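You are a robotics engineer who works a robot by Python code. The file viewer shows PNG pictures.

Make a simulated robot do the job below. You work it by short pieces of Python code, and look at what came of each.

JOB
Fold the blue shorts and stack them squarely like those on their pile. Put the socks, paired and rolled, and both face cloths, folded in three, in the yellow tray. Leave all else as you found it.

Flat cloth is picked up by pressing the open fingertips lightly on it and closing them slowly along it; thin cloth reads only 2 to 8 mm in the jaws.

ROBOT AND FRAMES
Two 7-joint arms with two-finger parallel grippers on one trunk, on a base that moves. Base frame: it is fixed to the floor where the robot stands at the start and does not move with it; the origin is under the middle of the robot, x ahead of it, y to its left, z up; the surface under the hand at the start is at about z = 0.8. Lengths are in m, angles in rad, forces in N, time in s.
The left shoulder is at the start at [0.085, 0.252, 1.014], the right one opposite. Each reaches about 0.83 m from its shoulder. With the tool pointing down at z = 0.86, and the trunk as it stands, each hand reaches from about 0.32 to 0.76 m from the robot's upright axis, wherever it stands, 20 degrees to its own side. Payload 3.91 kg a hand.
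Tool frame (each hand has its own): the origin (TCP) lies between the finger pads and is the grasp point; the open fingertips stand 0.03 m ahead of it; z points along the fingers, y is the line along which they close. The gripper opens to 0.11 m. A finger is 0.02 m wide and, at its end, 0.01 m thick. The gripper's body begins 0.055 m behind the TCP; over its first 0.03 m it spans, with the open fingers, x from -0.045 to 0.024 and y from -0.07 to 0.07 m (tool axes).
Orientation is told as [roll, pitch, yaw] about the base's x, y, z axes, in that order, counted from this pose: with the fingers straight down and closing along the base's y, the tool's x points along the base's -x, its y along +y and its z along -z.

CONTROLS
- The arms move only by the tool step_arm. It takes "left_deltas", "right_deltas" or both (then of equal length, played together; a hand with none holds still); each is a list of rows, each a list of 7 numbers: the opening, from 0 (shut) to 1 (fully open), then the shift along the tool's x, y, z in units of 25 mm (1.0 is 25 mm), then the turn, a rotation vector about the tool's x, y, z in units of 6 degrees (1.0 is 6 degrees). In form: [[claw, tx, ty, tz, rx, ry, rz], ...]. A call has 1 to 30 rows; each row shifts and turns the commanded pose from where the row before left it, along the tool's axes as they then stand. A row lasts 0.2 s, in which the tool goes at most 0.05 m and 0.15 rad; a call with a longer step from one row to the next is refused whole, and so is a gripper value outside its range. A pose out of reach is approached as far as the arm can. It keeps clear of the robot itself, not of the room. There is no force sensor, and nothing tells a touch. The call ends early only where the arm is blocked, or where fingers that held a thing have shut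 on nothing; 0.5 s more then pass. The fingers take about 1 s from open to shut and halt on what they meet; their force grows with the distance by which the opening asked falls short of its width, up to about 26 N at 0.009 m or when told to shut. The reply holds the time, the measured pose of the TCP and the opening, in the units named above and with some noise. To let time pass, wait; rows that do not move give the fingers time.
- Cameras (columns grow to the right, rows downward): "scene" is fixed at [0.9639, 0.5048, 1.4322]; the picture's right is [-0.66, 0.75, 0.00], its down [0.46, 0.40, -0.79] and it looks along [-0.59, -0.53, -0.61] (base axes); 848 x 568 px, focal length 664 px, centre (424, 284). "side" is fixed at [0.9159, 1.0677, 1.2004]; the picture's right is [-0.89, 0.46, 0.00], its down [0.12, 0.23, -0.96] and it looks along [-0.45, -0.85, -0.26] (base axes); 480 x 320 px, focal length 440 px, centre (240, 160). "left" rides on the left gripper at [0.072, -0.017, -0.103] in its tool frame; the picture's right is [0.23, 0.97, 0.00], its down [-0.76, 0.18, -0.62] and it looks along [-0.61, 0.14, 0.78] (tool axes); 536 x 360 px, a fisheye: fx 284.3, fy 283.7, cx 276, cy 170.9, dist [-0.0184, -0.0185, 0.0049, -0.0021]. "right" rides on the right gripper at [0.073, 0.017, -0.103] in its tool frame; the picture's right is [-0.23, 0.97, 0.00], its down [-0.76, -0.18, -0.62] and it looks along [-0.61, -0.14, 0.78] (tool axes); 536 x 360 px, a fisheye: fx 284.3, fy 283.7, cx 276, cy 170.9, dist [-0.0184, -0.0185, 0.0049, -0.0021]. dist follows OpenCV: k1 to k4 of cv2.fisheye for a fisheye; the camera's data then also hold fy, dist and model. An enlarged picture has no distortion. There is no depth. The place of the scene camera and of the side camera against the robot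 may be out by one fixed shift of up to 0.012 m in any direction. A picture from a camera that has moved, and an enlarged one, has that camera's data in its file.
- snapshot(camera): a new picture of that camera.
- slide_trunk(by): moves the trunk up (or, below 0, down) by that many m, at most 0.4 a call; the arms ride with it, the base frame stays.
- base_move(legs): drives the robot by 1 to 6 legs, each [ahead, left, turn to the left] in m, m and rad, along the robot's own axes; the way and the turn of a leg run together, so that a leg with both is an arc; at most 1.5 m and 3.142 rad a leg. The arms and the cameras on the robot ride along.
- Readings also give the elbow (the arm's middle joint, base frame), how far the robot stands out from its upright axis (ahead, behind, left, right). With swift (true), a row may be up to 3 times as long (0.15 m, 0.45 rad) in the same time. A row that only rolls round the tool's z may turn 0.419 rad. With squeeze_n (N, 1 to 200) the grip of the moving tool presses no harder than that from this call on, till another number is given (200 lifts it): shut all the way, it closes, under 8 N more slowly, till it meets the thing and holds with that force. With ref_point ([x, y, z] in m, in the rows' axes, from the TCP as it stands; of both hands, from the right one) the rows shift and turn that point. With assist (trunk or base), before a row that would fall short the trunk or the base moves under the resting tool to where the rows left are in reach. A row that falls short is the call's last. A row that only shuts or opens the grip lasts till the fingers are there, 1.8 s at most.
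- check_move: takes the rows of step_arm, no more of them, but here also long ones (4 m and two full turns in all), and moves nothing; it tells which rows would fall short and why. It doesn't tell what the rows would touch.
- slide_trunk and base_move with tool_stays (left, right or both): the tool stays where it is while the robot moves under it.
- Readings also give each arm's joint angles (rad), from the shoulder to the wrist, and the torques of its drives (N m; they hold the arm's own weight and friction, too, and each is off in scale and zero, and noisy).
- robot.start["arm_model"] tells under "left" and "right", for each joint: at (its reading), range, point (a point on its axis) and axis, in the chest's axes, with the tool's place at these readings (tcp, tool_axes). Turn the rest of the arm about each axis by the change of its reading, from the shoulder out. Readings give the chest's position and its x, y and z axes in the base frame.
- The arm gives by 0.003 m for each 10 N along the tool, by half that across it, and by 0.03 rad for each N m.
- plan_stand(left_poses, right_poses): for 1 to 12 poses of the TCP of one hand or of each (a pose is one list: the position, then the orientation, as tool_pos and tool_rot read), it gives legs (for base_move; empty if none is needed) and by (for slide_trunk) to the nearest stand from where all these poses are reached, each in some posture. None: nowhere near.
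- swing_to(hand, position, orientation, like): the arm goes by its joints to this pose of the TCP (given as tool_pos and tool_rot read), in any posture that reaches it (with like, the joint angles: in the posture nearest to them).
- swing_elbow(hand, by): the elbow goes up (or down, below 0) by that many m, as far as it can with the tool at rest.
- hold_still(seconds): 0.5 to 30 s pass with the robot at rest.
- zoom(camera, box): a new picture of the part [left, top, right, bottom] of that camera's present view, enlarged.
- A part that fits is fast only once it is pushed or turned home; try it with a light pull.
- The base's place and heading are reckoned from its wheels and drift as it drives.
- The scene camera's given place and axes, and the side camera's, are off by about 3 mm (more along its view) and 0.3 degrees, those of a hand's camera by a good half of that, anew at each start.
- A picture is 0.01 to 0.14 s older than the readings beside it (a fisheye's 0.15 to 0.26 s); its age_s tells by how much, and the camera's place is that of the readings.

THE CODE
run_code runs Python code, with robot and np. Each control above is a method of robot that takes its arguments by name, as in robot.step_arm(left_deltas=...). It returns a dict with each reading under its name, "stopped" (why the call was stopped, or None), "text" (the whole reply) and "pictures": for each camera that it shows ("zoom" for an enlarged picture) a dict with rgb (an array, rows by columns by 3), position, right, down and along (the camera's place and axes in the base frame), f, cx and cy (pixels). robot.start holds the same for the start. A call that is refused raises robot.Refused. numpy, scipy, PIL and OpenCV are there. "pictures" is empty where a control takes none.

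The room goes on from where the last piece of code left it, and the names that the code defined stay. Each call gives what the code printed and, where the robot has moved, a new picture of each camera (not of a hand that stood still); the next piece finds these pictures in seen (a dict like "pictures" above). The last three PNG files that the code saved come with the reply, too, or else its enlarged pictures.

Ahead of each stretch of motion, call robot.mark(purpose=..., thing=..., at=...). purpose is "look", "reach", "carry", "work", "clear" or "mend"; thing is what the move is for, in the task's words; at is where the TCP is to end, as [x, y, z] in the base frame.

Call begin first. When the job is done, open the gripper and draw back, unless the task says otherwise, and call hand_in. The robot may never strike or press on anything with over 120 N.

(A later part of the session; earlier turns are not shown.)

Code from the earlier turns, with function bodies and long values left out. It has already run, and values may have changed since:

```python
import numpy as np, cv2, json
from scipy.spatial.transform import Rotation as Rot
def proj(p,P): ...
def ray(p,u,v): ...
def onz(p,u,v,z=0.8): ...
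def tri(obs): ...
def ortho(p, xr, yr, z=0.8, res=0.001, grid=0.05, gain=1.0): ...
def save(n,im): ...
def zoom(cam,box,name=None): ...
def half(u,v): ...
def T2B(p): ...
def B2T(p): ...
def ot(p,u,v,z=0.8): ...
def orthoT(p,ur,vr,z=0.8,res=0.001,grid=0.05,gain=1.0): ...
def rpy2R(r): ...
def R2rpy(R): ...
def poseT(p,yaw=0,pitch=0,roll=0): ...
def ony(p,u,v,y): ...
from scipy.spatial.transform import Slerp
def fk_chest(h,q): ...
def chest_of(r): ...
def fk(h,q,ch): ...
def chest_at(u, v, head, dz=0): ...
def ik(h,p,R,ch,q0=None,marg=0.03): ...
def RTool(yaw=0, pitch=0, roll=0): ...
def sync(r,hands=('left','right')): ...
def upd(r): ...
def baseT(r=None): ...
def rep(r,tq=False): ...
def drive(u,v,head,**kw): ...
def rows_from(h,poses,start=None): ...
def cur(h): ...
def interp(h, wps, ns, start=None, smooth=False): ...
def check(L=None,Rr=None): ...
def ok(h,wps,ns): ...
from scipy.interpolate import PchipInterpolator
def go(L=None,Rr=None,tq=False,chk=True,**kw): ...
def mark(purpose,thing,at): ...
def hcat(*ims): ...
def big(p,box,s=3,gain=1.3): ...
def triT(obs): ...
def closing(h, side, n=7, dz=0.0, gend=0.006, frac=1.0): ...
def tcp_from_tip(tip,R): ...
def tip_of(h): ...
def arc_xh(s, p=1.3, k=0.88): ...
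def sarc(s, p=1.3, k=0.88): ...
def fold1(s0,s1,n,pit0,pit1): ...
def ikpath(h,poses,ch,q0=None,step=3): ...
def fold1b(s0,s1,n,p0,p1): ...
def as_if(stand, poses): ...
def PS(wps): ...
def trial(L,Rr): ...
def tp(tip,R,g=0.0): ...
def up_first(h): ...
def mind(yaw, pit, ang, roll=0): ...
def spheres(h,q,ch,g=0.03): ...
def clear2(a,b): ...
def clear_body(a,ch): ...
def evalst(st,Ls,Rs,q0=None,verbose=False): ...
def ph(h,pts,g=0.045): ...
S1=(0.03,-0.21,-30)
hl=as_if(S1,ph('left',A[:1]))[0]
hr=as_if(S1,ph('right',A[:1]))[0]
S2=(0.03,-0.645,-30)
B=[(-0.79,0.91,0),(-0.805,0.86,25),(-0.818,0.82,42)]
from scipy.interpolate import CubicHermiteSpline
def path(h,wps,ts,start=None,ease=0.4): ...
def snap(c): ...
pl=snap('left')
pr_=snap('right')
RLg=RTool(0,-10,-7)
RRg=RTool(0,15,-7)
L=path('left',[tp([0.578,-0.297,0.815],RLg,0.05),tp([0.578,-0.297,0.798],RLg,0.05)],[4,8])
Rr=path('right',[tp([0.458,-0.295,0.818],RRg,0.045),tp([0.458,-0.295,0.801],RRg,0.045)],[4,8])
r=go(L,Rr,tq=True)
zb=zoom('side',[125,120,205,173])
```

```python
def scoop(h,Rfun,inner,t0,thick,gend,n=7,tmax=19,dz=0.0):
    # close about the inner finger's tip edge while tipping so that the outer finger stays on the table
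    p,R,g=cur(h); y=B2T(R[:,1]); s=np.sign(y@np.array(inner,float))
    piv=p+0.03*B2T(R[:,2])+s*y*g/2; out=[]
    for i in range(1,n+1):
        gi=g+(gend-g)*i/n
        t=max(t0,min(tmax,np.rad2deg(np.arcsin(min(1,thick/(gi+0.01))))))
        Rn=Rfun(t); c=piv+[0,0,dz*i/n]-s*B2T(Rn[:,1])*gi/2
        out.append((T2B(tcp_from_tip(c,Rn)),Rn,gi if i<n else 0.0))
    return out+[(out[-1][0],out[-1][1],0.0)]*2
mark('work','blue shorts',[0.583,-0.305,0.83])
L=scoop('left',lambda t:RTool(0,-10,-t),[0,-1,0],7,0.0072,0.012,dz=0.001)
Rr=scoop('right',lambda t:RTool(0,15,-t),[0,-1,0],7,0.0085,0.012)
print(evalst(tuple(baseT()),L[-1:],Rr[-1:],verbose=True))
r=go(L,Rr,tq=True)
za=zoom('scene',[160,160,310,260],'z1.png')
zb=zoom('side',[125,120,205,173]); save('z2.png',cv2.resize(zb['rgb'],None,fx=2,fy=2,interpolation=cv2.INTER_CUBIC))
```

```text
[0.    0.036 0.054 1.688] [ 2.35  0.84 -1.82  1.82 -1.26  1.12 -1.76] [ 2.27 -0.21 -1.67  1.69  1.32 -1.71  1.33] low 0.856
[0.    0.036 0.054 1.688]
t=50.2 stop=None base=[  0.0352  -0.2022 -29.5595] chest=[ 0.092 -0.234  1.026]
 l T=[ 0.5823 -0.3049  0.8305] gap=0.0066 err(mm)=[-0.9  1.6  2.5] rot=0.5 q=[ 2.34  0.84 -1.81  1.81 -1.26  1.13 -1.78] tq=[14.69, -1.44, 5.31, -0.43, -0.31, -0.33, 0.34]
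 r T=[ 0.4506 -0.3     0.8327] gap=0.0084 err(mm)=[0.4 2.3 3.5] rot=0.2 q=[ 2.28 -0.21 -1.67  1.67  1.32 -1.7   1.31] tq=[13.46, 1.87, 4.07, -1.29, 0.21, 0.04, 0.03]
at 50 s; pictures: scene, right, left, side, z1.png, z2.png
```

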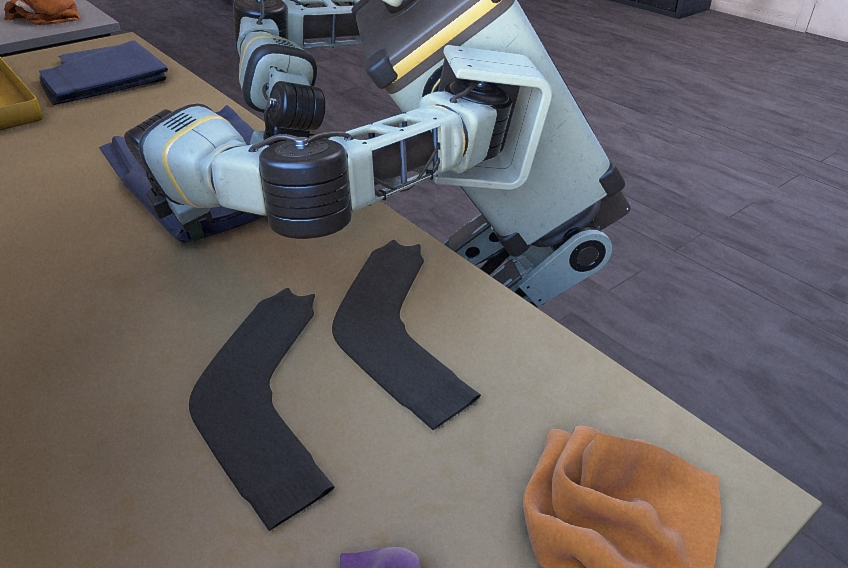

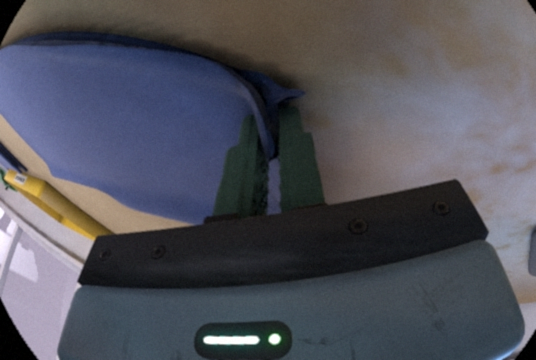

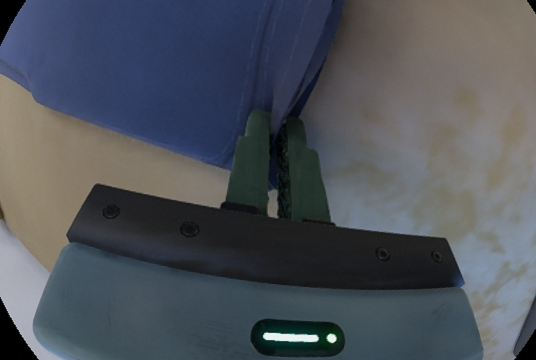

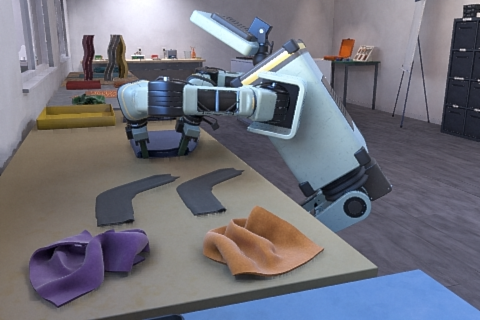

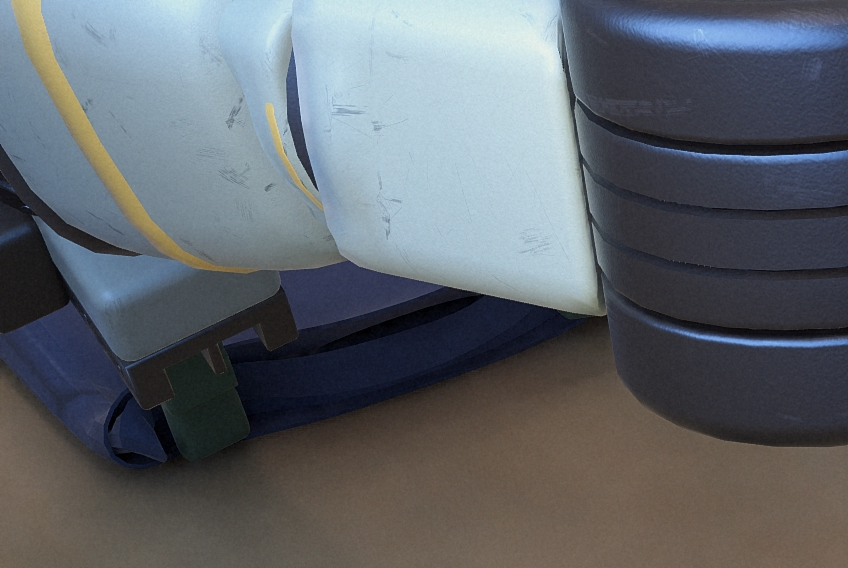

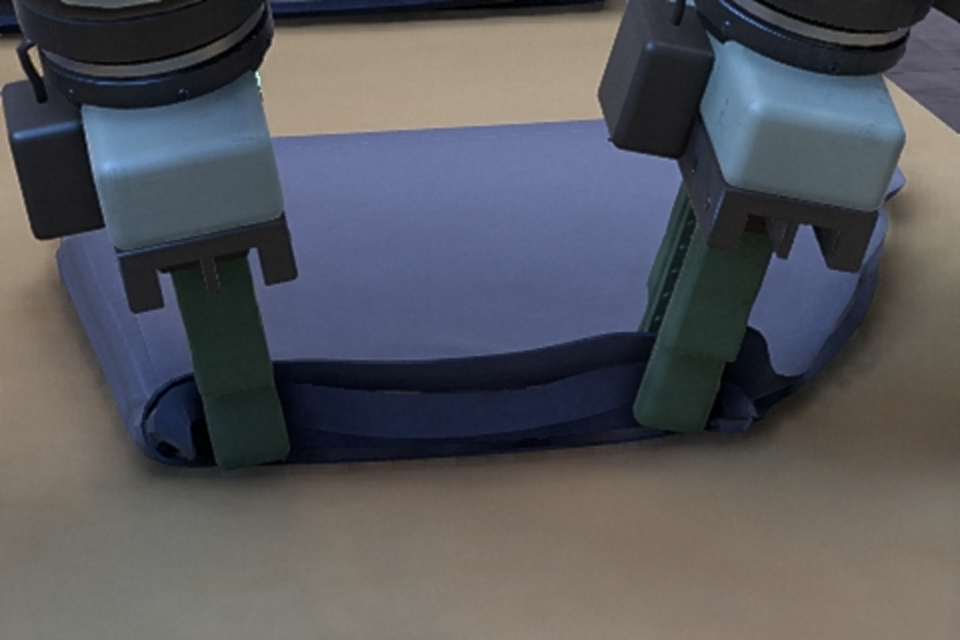

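```python
def ph2(h,pts):
    u,yaw,pit=(0.578,0,-10) if h=='left' else (0.458,0,15)
    return [tp([u,v,z],RTool(yaw,pit,ro),0.0) for v,z,ro in pts]
print(tip_of('left'),tip_of('right'))
W=[(-0.335,0.85,-12),(-0.37,0.925,0)]
L=path('left',ph2('left',W),[4,9]); Rr=path('right',ph2('right',W),[4,9])
mark('work','blue shorts',B2T(L[-1][0]))
r=go(L,Rr)
zb=zoom('side',[115,100,215,167]); save('z2.png',cv2.resize(zb['rgb'],None,fx=2,fy=2,interpolation=cv2.INTER_CUBIC))
```

```text
[ 0.578      -0.31614054  0.80009332] [ 0.458      -0.31165918  0.80178865]
t=52.6 stop=None base=[  0.0353  -0.202  -29.5595] chest=[ 0.093 -0.235  1.026]
 l T=[ 0.5834 -0.3694  0.9542] gap=0.0056 err(mm)=[ 0.2  0.6 -0.3] rot=0.2 q=[ 2.55  0.44 -1.76  1.38 -1.07  1.62 -1.71]
 r T=[ 0.4509 -0.3691  0.9541] gap=0.0077 err(mm)=[0.6 0.9 0.1] rot=0.1 q=[ 2.34  0.13 -1.35  1.79  1.54 -1.66  1.15]
at 53 s; pictures: scene, right, left, side, z2.png
```

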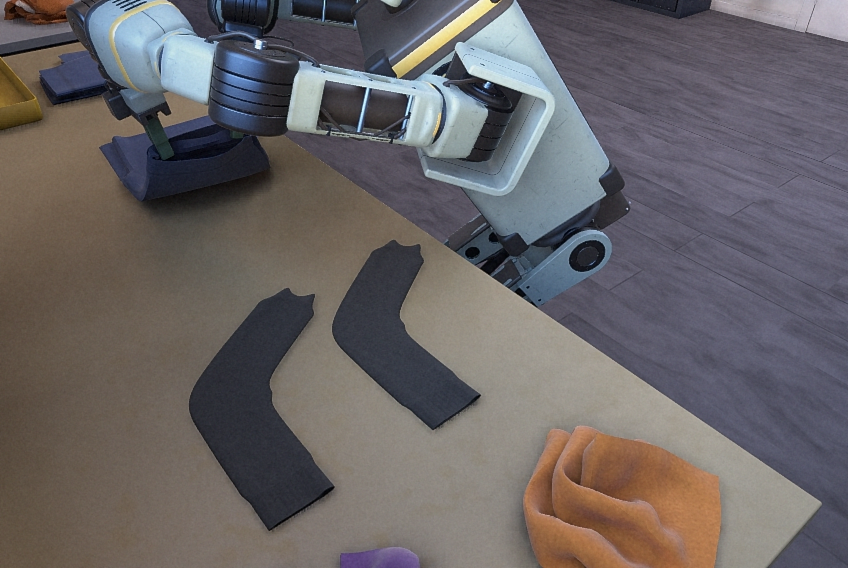

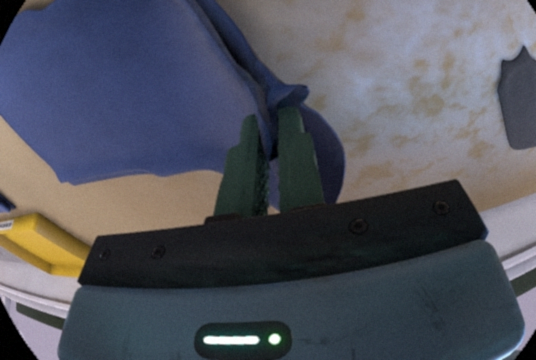

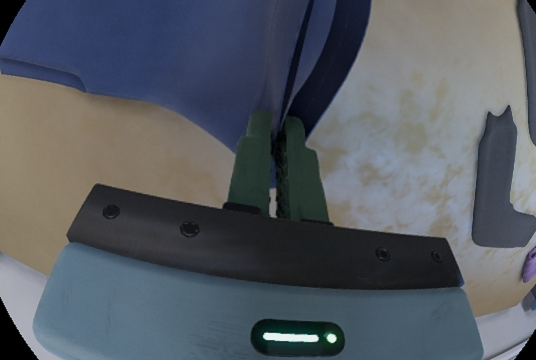

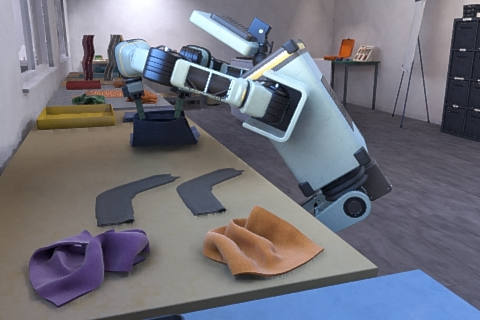

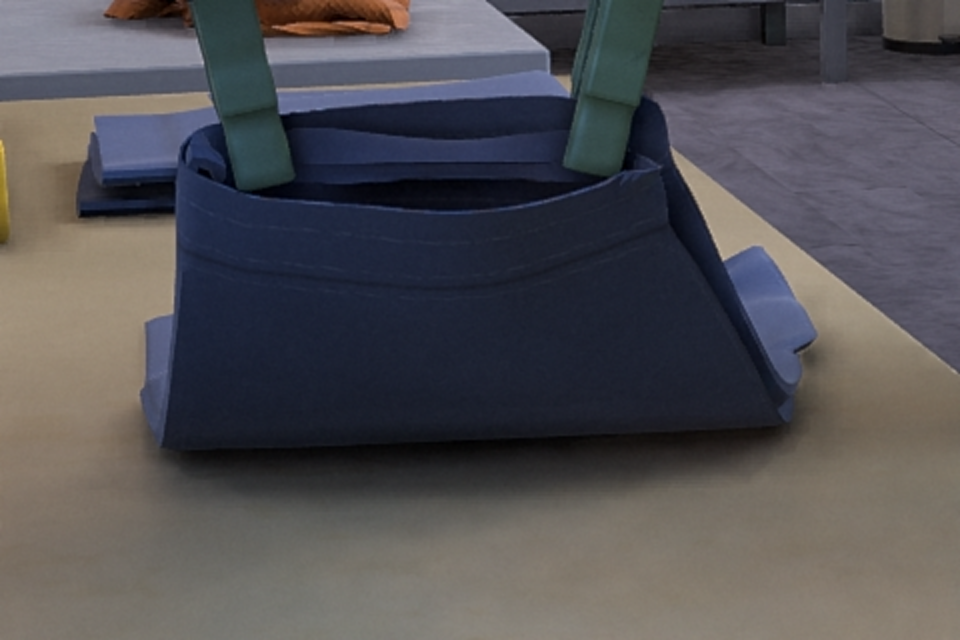

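```python
b0=baseT()
for dv in (0.35,0.37):
  for ro in (15,25):
    W=[(-0.37-dv,0.925,0),(-0.785,0.86,ro*0.6),(-0.812,0.822,ro)]
    print(dv,ro,evalst((b0[0],b0[1]-dv,b0[2]),PS(ph2('left',W)),PS(ph2('right',W))))
mark('work','blue shorts',[0.583,-0.735,0.955])
r=drive(b0[0],b0[1]-0.365,b0[2])
zb=zoom('side',[115,90,215,157]); save('z2.png',cv2.resize(zb['rgb'],None,fx=2,fy=2,interpolation=cv2.INTER_CUBIC))
za=zoom('scene',[50,70,290,230],'z1.png')
```

```text
0.35 15 [0.    0.037 0.082 0.682]
0.35 25 [0.007 0.031 0.082 0.189]
0.37 15 [0.    0.037 0.082 0.853]
0.37 25 [0.    0.037 0.082 0.492]
t=56.3 stop=None base=[ 2.81000e-02 -5.69100e-01 -2.93303e+01] chest=[ 0.093 -0.603  1.026]
 l T=[ 0.5843 -0.7346  0.9542] gap=0.0056 err(mm)=[0. 0. 0.] rot=0.0 q=[ 2.55  0.44 -1.76  1.38 -1.07  1.63 -1.71]
 r T=[ 0.452  -0.7355  0.9538] gap=0.0073 err(mm)=[0. 0. 0.] rot=0.0 q=[ 2.34  0.13 -1.36  1.79  1.54 -1.66  1.15]
at 56 s; pictures: scene, right, left, side, z2.png, z1.png
```

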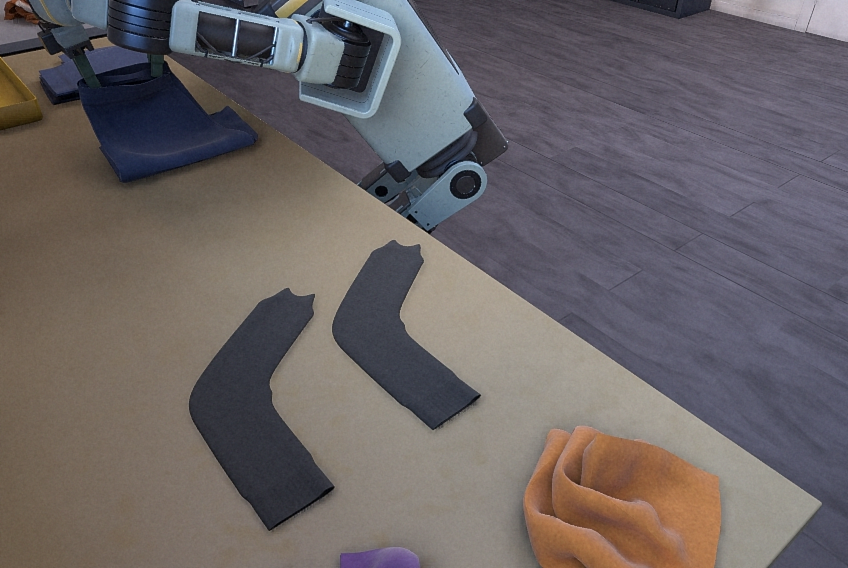

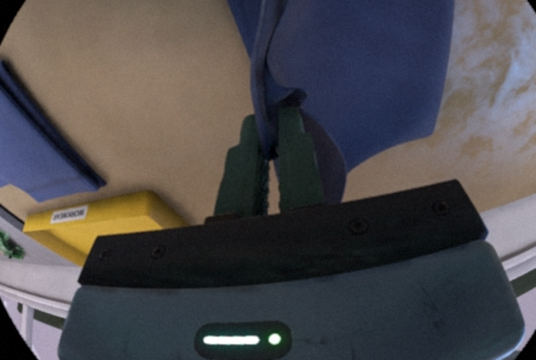

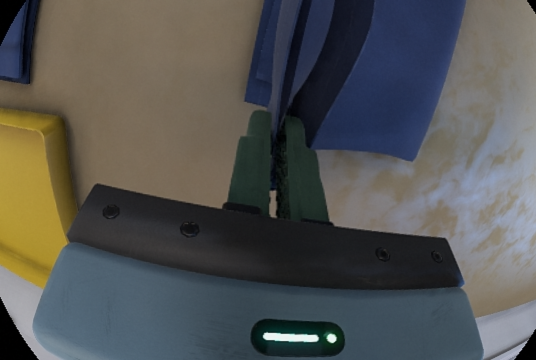

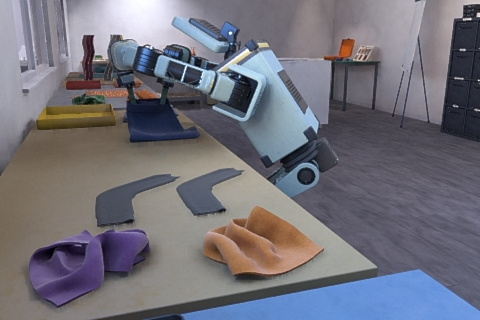

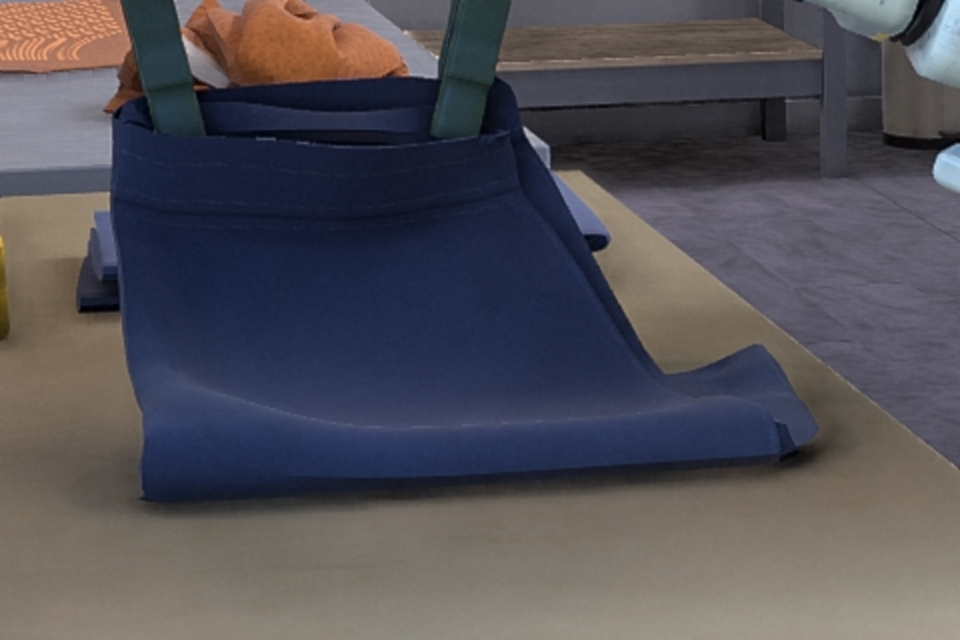

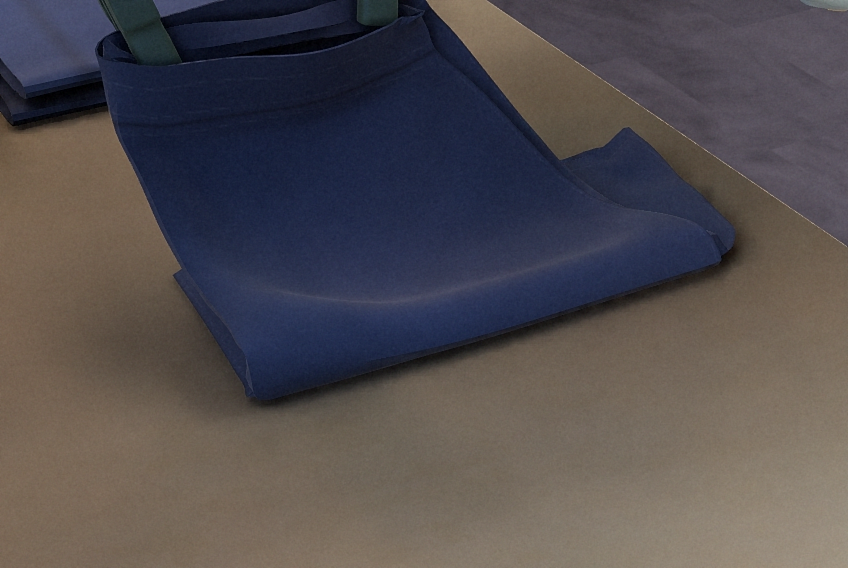

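```python
pl=snap('left'); pr_=snap('right')
save('o1.png',hcat(orthoT(pl,(0.26,0.68),(-0.85,-0.48),z=0.812,res=0.0006,gain=1.3,grid=0.02),orthoT(pr_,(0.26,0.68),(-0.85,-0.48),z=0.812,res=0.0006,gain=1.5,grid=0.02)))
z=zoom('right',[20,180,130,253]); save('z1.png',np.ascontiguousarray(z['rgb'][::-1,::-1]))
save('o2.png',orthoT(pl,(0.45,0.85),(-1.35,-0.9),z=0.83,res=0.0006,gain=1.3,grid=0.05))
```

```text
at 56 s; pictures: o1.png, z1.png, o2.png
```

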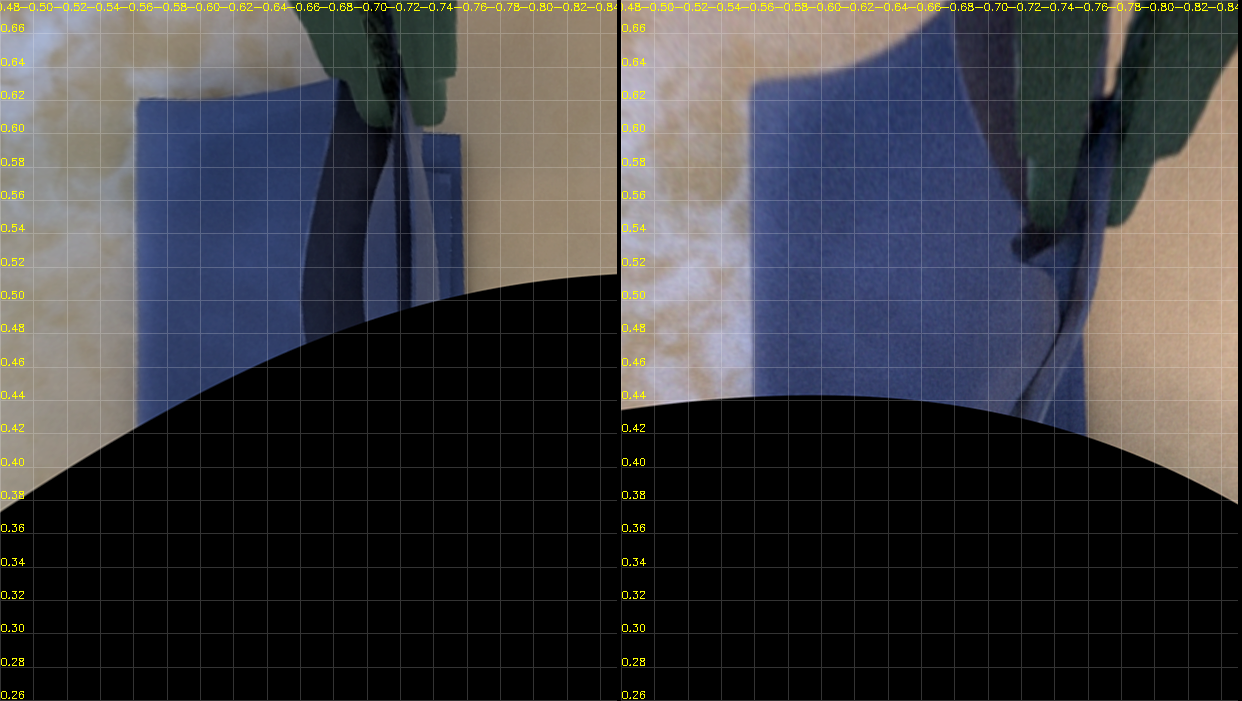

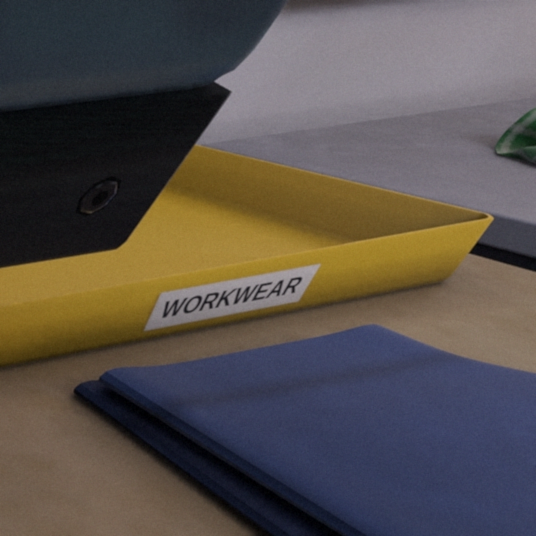

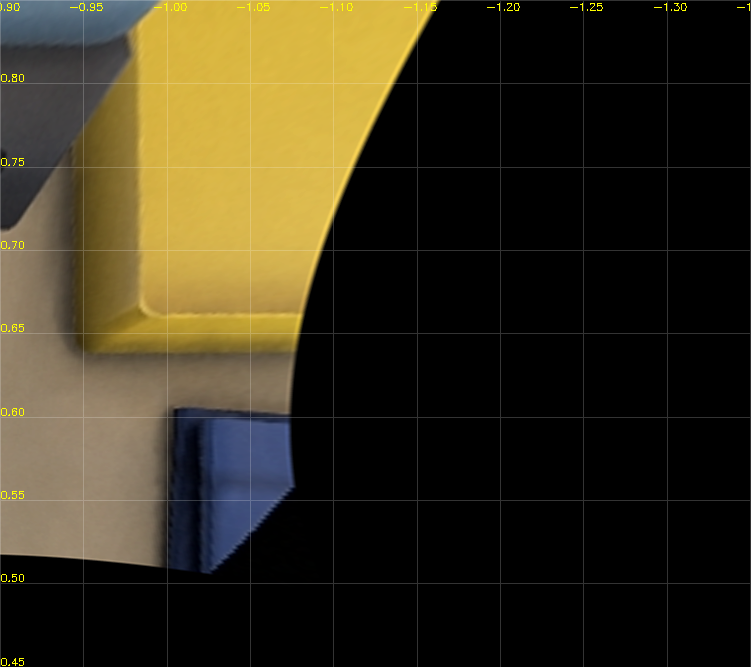

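```python
W=[(-0.777,0.868,12),(-0.805,0.822,22)]
L=path('left',ph2('left',W),[5,10]); Rr=path('right',ph2('right',W),[5,10])
print(evalst(tuple(baseT()),L[::3],Rr[::3]))
mark('work','blue shorts',B2T(L[-1][0]))
r=go(L,Rr)
def ph3(h,pts):
    u,yaw,pit=(0.578,0,-10) if h=='left' else (0.458,0,15)
    return [tp([u,v,z],RTool(yaw,pit,ro),g) for v,z,ro,g in pts]
W=[(-0.818,0.822,15,0.032),(-0.842,0.822,4,0.04),(-0.845,0.875,-6,0.05)]
L=path('left',ph3('left',W),[3,6,10]); Rr=path('right',ph3('right',W),[3,6,10])
print(evalst(tuple(baseT()),L[::3],Rr[::3]))
mark('clear','blue shorts',B2T(L[-1][0]))
r=go(L,Rr)
zb=zoom('side',[115,90,215,157]); save('z2.png',cv2.resize(zb['rgb'],None,fx=2,fy=2,interpolation=cv2.INTER_CUBIC))
za=zoom('scene',[50,70,290,230],'z1.png')
```

```text
[0.    0.036 0.094 0.597]
t=58.8 stop=None base=[ 2.80000e-02 -5.69300e-01 -2.93303e+01] chest=[ 0.093 -0.603  1.026]
 l T=[ 0.5833 -0.8169  0.8499] gap=0.0053 err(mm)=[ 0.1 -0.8  0.5] rot=0.1 q=[ 2.31 -0.12 -1.92  0.61 -1.17  1.88 -1.9 ]
 r T=[ 0.4499 -0.8156  0.8488] gap=0.0073 err(mm)=[-0.3  0.3 -0.1] rot=0.2 q=[ 1.98  0.5  -1.32  1.91  1.49 -1.31  0.91]
[0.    0.037 0.132 0.654]
t=61.4 stop=None base=[ 2.81000e-02 -5.69300e-01 -2.93303e+01] chest=[ 0.092 -0.603  1.027]
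 l T=[ 0.583  -0.8421  0.905 ] gap=0.0508 err(mm)=[-0.2 -0.2  0.6] rot=0.2 q=[ 2.41  0.17 -1.76  1.06 -1.11  1.49 -1.78]
 r T=[ 0.4496 -0.8419  0.9038] gap=0.0500 err(mm)=[-0.6  0.  -0. ] rot=0.2 q=[ 2.24  0.37 -1.43  1.89  1.4  -1.66  0.98]
at 61 s; pictures: scene, right, left, side, z2.png, z1.png
```

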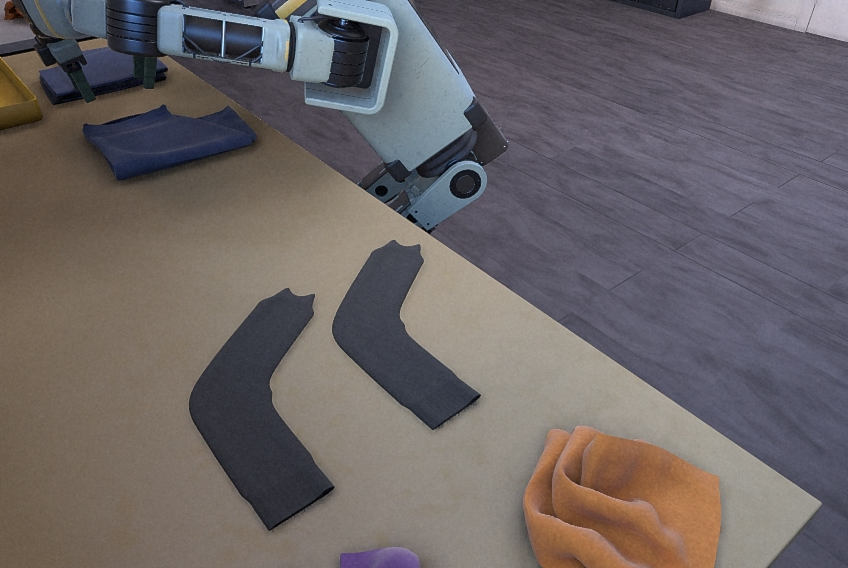

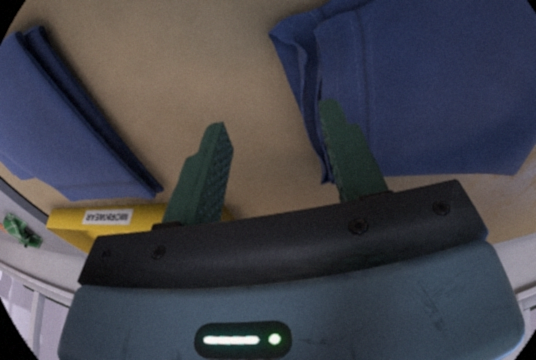

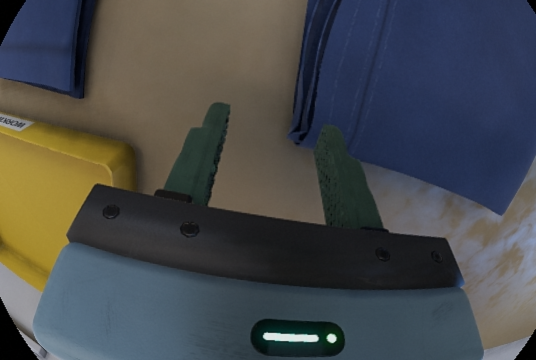

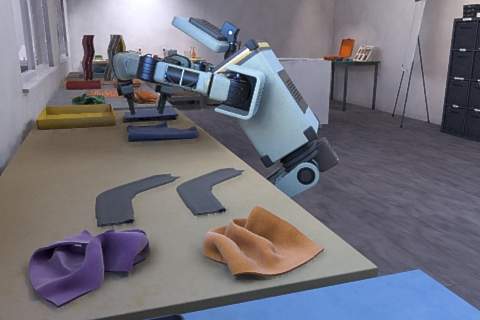

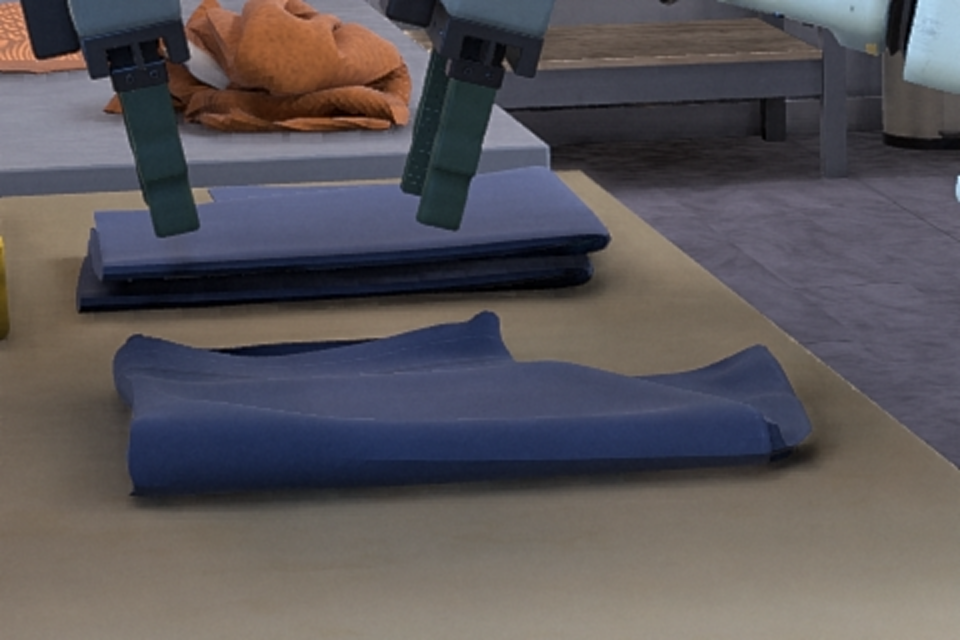

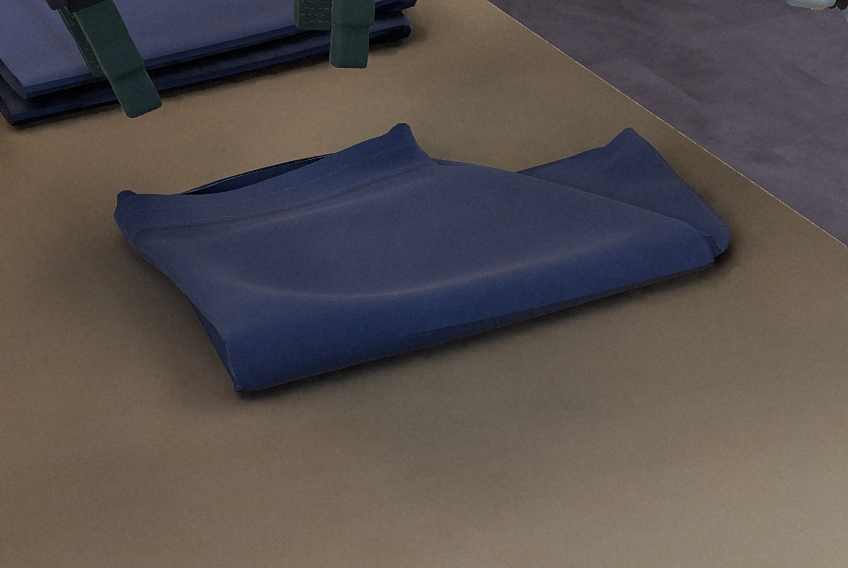

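```python
pl=snap('left'); pr_=snap('right'); P3={'left':pl,'right':pr_}
save('o1.png',orthoT(pr_,(0.26,0.72),(-1.45,-0.5),z=0.818,res=0.0008,gain=1.6,grid=0.05))
save('o2.png',orthoT(pl,(0.26,0.72),(-1.45,-0.5),z=0.818,res=0.0008,gain=1.3,grid=0.05))
save('o3.png',orthoT(za,(0.26,0.68),(-0.95,-0.5),z=0.818,res=0.0006,gain=1.8,grid=0.05))
for n,a,b in [('far fold',(228,345),(134,425)),('near fold top',(706,232),(762,412)),('near fold bottom',(714,263),(771,455)),('hem corner',(629,128),(760,346)),('waist near',(402,124),(488,312)),('waist far',(124,191),(136,336))]:
    print(n,triT([(za,*a),(zb,*half(*b))]))
```

```text
far fold (array([ 0.613 , -0.6059,  0.8315]), array([0.0027, 0.0027]))
near fold top (array([ 0.3443, -0.5777,  0.8276]), array([0.0051, 0.0051]))
near fold bottom (array([ 0.3412, -0.5791,  0.8071]), array([0.0041, 0.0041]))
hem corner (array([ 0.305 , -0.7667,  0.8207]), array([0.0052, 0.0052]))
waist near (array([ 0.4251, -0.8422,  0.8304]), array([0.0048, 0.0048]))
waist far (array([ 0.5929, -0.8689,  0.8225]), array([0.0041, 0.0041]))
at 61 s; pictures: o1.png, o2.png, o3.png
```

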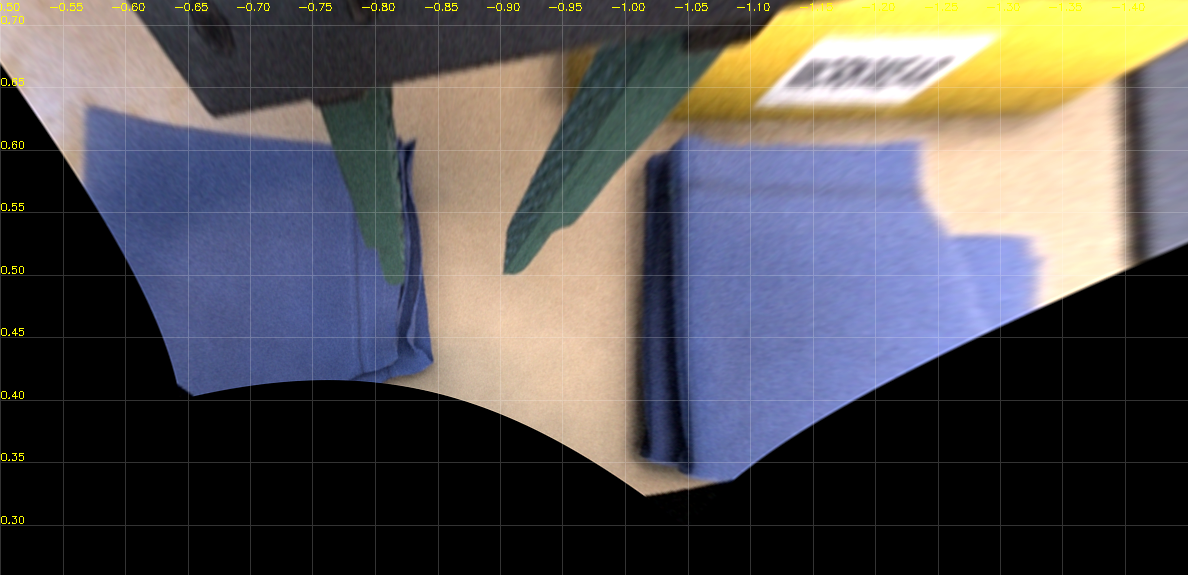

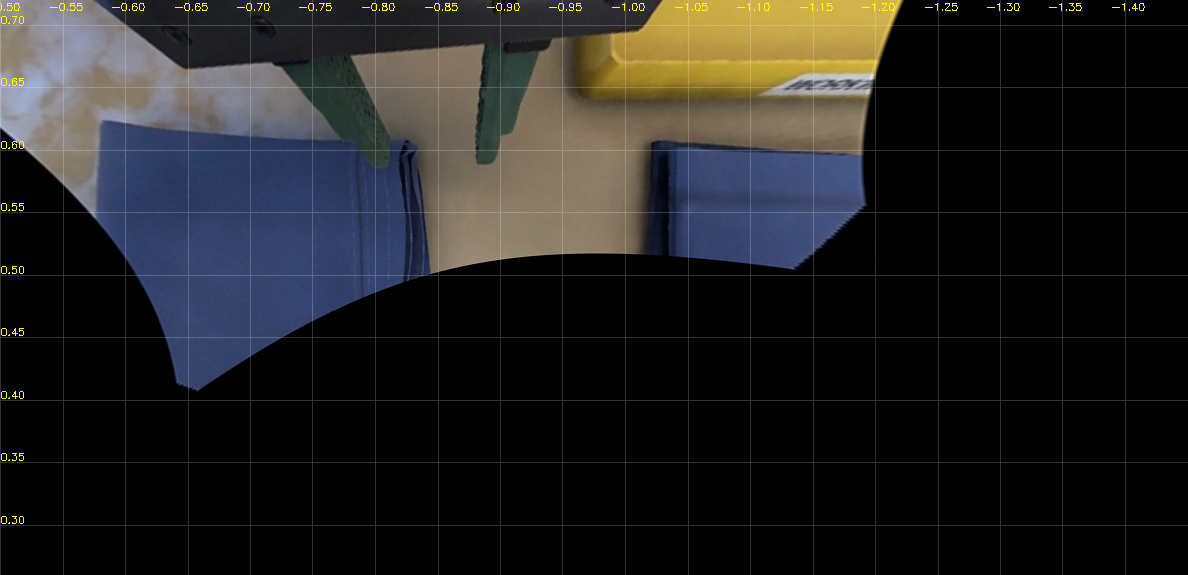

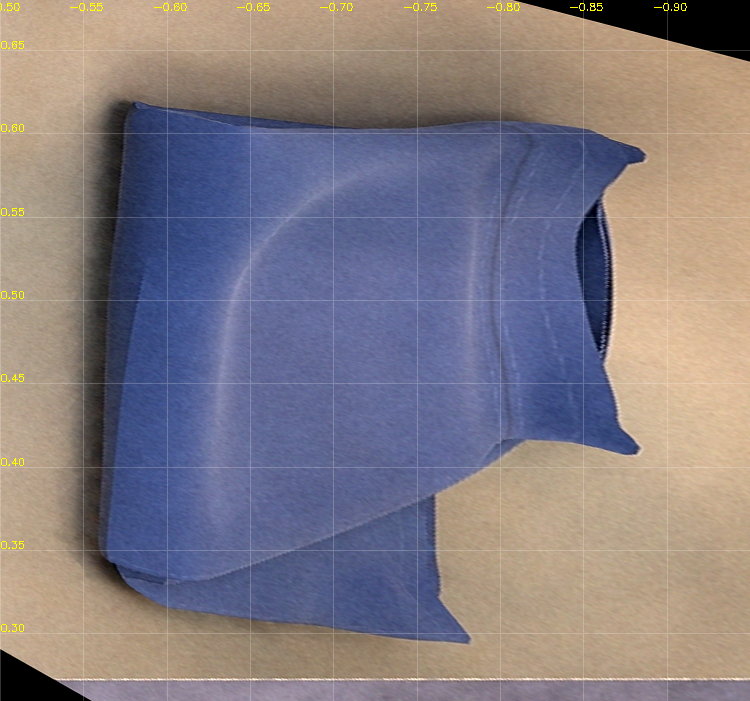

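```python
def gb(h,v,z,ro,g=0.05):
    u,pit=(0.575,0) if h=='left' else (0.378,0)
    return tp([u,v,z],RTool(0,pit,ro),g)
Ls=PS([gb('left',-0.59,0.87,-12),gb('left',-0.59,0.805,-12),gb('left',-0.605,0.805,-28),gb('left',-0.68,0.95,-30)])
Rs_=PS([gb('right',-0.585,0.87,-12),gb('right',-0.585,0.805,-12),gb('right',-0.60,0.805,-28),gb('right',-0.68,0.95,-30)])
for hd in (-20,-30,-40):
    for ub in (-0.03,-0.08,-0.13):
        print(hd,ub,[(vb,list(map(float,evalst((ub,vb,hd),Ls,Rs_)))) for vb in (-0.32,-0.40,-0.48)])
def gp(h,u,z,pit,g=0.015): return tp([u,-1.075 if h=='left' else -1.272,z],RTool(90,pit),g)
W=[(0.63,1.10,48),(0.50,0.975,45),(0.365,0.845,45)]
for ub in (-0.10,-0.13,-0.16):
    print(evalst((ub,-1.175,0),PS([gp('left',*w) for w in W]),PS([gp('right',*w) for w in W]),verbose=True))
```

```text
-20 -0.03 [(-0.32, [0.002, 0.03, 0.129, 0.193]), (-0.4, [0.0, 0.054, 0.103, 0.992]), (-0.48, [0.0, 0.054, 0.078, 1.312])]
-20 -0.08 [(-0.32, [0.03, -0.004, 0.154, 0.065]), (-0.4, [0.0, 0.037, 0.144, 0.597]), (-0.48, [0.0, 0.049, 0.122, 1.043])]
-20 -0.13 [(-0.32, [0.059, -0.002, 0.17, 0.187]), (-0.4, [0.02, -0.007, 0.157, 0.188]), (-0.48, [0.0, 0.023, 0.138, 0.629])]
-30 -0.03 [(-0.32, [0.0, 0.054, 0.134, 0.922]), (-0.4, [0.0, 0.054, 0.101, 1.298]), (-0.48, [0.0, 0.054, 0.065, 1.442])]
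-30 -0.08 [(-0.32, [0.0, 0.041, 0.152, 0.504]), (-0.4, [0.0, 0.054, 0.129, 1.048]), (-0.48, [0.008, 0.054, 0.102, 1.237])]
-30 -0.13 [(-0.32, [0.023, -0.011, 0.159, 0.065]), (-0.4, [0.0, 0.035, 0.135, 0.674]), (-0.48, [0.032, 0.044, 0.117, 0.935])]
-40 -0.03 [(-0.32, [0.0, 0.054, 0.122, 1.245]), (-0.4, [0.0, 0.054, 0.083, 1.411]), (-0.48, [0.04, 0.054, 0.046, 1.317])]
-40 -0.08 [(-0.32, [0.0, 0.054, 0.134, 1.002]), (-0.4, [0.013, 0.054, 0.105, 1.125]), (-0.48, [0.061, 0.066, 0.075, 1.155])]
-40 -0.13 [(-0.32, [0.007, 0.041, 0.134, 0.627]), (-0.4, [0.042, 0.065, 0.117, 0.884]), (-0.48, [0.085, 0.09, 0.093, 1.073])]
[0.    0.054 0.203 1.241] [ 2.75  0.31 -1.77  1.25 -1.73  1.23 -0.58] [ 2.61  0.31 -1.52  1.24  1.22 -1.37 -0.61] low 1.013
[0.    0.054 0.134 1.959] [ 2.72  0.52 -1.83  1.96 -1.93  1.31 -0.05] [ 2.51  0.54 -1.58  1.96  1.11 -1.5  -0.13] low 0.989
[0.    0.054 0.03  2.459] [ 2.52  0.48 -1.93  2.46 -2.26  1.55  0.5 ] [ 2.3   0.52 -1.73  2.46  0.82 -1.72  0.36] low 0.859
[0.    0.054 0.03  1.241]
[0.    0.054 0.205 1.065] [ 2.74  0.23 -1.83  1.07 -1.66  1.16 -0.68] [ 2.59  0.24 -1.53  1.07  1.23 -1.32 -0.71] low 1.012
[0.    0.054 0.153 1.849] [ 2.74  0.48 -1.89  1.85 -1.9   1.23 -0.11] [ 2.49  0.51 -1.59  1.85  1.1  -1.45 -0.2 ] low 0.989
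[0.    0.054 0.056 2.371] [ 2.56  0.49 -1.98  2.38 -2.26  1.45  0.44] [ 2.29  0.55 -1.73  2.37  0.81 -1.65  0.27] low 0.859
[0.    0.054 0.056 1.065]
[0.    0.054 0.205 0.845] [ 2.72  0.14 -1.89  0.85 -1.57  1.11 -0.81] [ 2.57  0.15 -1.53  0.85  1.25 -1.26 -0.83] low 1.01
[0.    0.054 0.168 1.732] [ 2.76  0.43 -1.96  1.74 -1.86  1.14 -0.17] [ 2.47  0.48 -1.59  1.73  1.09 -1.4  -0.27] low 0.989
[0.    0.054 0.073 2.279] [ 2.6   0.48 -2.03  2.28 -2.25  1.35  0.39] [ 2.28  0.56 -1.72  2.28  0.8  -1.58  0.19] low 0.859
[0.    0.054 0.073 0.845]
at 61 s; pictures: none, as the robot has not moved
```

```python
S3=(-0.05,-0.46,-25)
hl=as_if(S3,PS([gb('left',-0.59,0.878,-12,0.056)]))[0]; hr=as_if(S3,PS([gb('right',-0.585,0.878,-12,0.056)]))[0]
L=path('left',[(B2T(hl[0]),hl[1],0.056)],[7]); Rr=path('right',[(B2T(hr[0]),hr[1],0.056)],[7])
c=evalst(tuple(baseT()),L,Rr); print(c,B2T(hl[0]),B2T(hr[0]))
mark('reach','blue shorts',[0.575,-0.585,0.907])
r=go(L,Rr)
if r and not r['stopped']: r=drive(*S3)
pl=snap('left'); pr_=snap('right')
save('o1.png',hcat(orthoT(pl,(0.28,0.68),(-0.8,-0.5),z=0.816,res=0.0005,gain=1.3,grid=0.02),orthoT(pr_,(0.28,0.68),(-0.8,-0.5),z=0.816,res=0.0005,gain=1.5,grid=0.02)))
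```

```text
[0.    0.036 0.094 1.098] [ 0.64197101 -0.73990064  0.90734443] [ 0.44591091 -0.72004022  0.90734443]
t=63.3 stop=None base=[ 2.81000e-02 -5.69200e-01 -2.93303e+01] chest=[ 0.093 -0.603  1.025]
 l T=[ 0.6415 -0.7401  0.9084] gap=0.0567 err(mm)=[-0.5 -0.2  1.1] rot=0.2 q=[ 2.48  0.54 -1.79  1.43 -1.25  1.34 -1.86]
 r T=[ 0.4458 -0.7196  0.908 ] gap=0.0560 err(mm)=[-0.1  0.5  0.7] rot=0.4 q=[ 2.41 -0.06 -1.56  1.57  1.72 -1.77  1.2 ]
t=64.9 stop=None base=[ -0.0456  -0.4608 -24.8612] chest=[ 0.015 -0.488  1.025]
 l T=[ 0.5725 -0.5828  0.9078] gap=0.0567 err(mm)=[0. 0. 0.] rot=0.0 q=[ 2.48  0.54 -1.79  1.43 -1.25  1.34 -1.86]
 r T=[ 0.3757 -0.5776  0.9073] gap=0.0560 err(mm)=[0. 0. 0.] rot=0.0 q=[ 2.41 -0.06 -1.56  1.57  1.72 -1.76  1.2 ]
at 65 s; pictures: scene, right, left, side, o1.png
```

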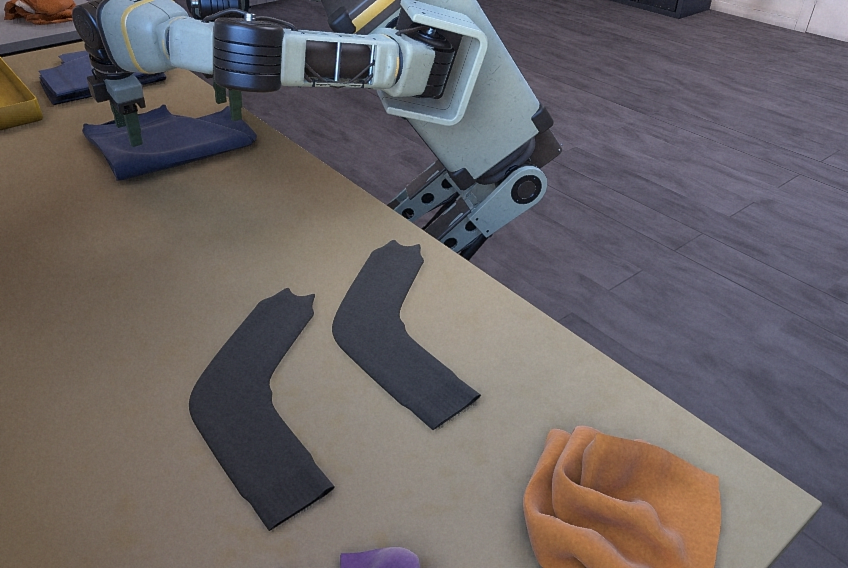

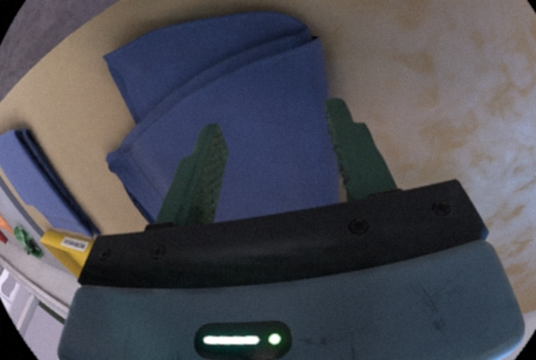

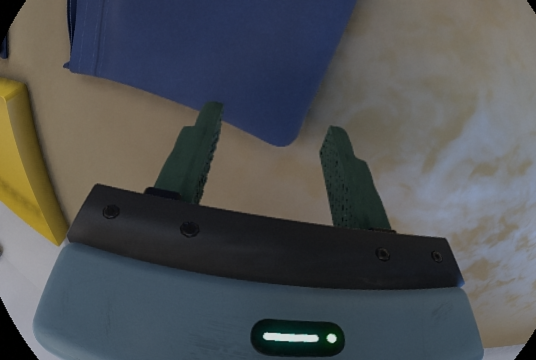

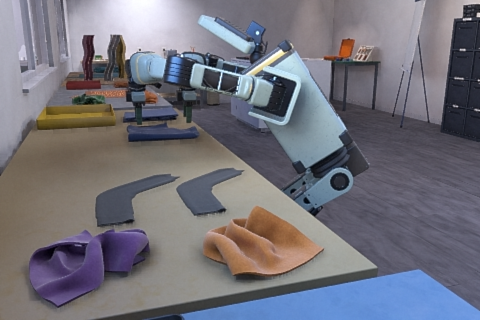

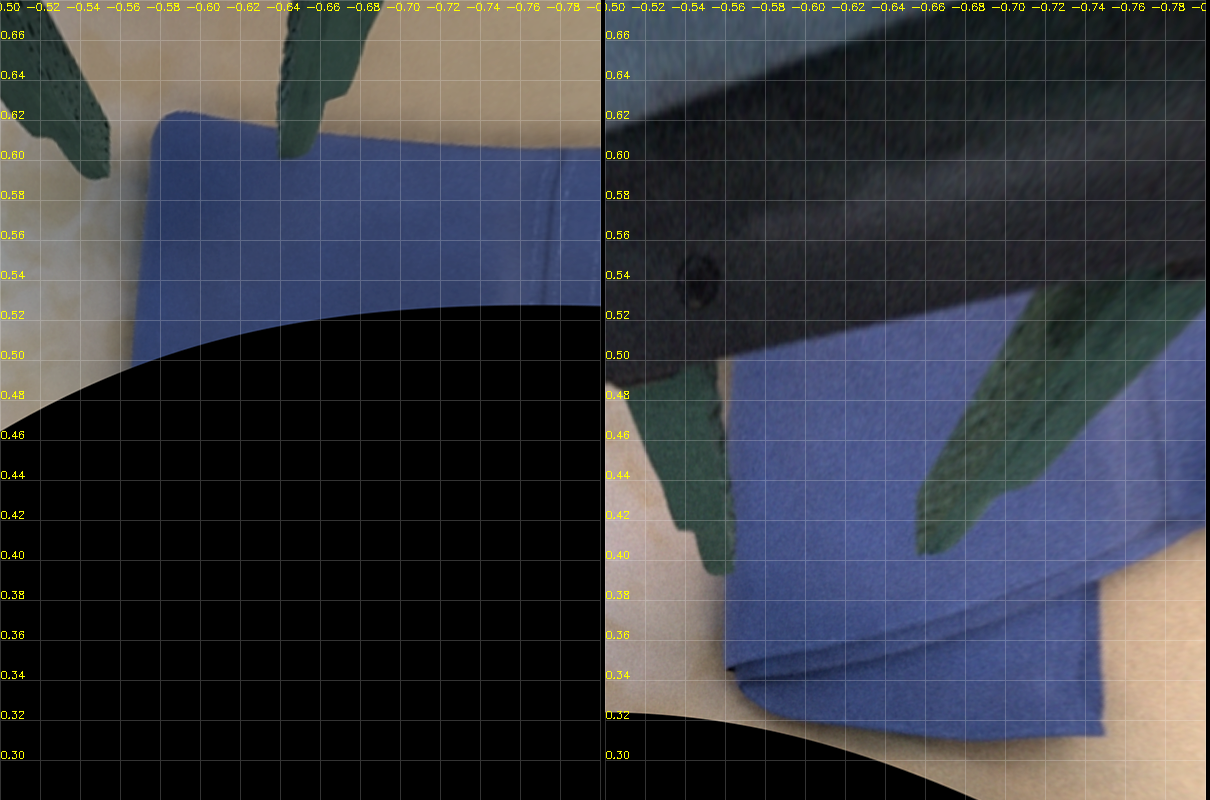

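```python
Rg=RTool(0,0,-13)
mark('reach','blue shorts',tcp_from_tip([0.575,-0.5915,0.802],Rg))
L=path('left',[tp([0.575,-0.590,0.825],Rg,0.052),tp([0.575,-0.5915,0.802],Rg,0.052)],[3,8])
Rr=path('right',[tp([0.378,-0.577,0.826],Rg,0.052),tp([0.378,-0.5785,0.803],Rg,0.052)],[3,8])
r=go(L,Rr,tq=True)
za=zoom('scene',[90,100,270,220],'z1.png')
if r and not r['stopped']:
    L=scoop('left',lambda t:RTool(0,0,-t),[0,-1,0],13,0.014,0.018,tmax=28)
    Rr=scoop('right',lambda t:RTool(0,0,-t),[0,-1,0],13,0.014,0.018,tmax=28)
    mark('work','blue shorts',B2T(L[-1][0]))
    r=go(L,Rr,tq=True)
zb=zoom('side',[115,100,215,167]); save('z2.png',cv2.resize(zb['rgb'],None,fx=2,fy=2,interpolation=cv2.INTER_CUBIC))
```

```text
t=66.8 stop=None base=[ -0.0458  -0.4604 -24.8612] chest=[ 0.015 -0.488  1.025]
 l T=[ 0.5749 -0.5841  0.8329] gap=0.0536 err(mm)=[-0.1  0.7  1.7] rot=0.2 q=[ 2.35  0.55 -1.82  1.45 -1.35  1.21 -1.85] tq=[17.85, -0.92, 6.02, -0.66, 0.07, 0.12, 0.39]
 r T=[ 0.3781 -0.5714  0.8353] gap=0.0528 err(mm)=[0.1 0.4 3.1] rot=0.3 q=[ 2.29 -0.09 -1.66  1.58  1.6  -1.68  1.22] tq=[15.09, 0.89, 4.68, -1.17, 0.23, -0.38, -0.11]
t=69.0 stop=None base=[ -0.0458  -0.4604 -24.8612] chest=[ 0.014 -0.487  1.026]
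 l T=[ 0.5738 -0.5947  0.8338] gap=0.0095 err(mm)=[-1.2  0.1  3.7] rot=0.5 q=[ 2.26  0.67 -1.74  1.55 -1.35  0.98 -1.89] tq=[16.09, 0.28, 4.7, -1.11, -0.57, 0.19, 0.28]
 r T=[ 0.3778 -0.5811  0.8328] gap=0.0126 err(mm)=[-0.2  0.7  1.7] rot=0.4 q=[ 2.32 -0.2  -1.75  1.5   1.56 -1.84  1.23] tq=[15.36, 2.87, 5.67, -1.71, 0.19, -0.17, -0.01]
at 69 s; pictures: scene, right, left, side, z1.png, z2.png
```

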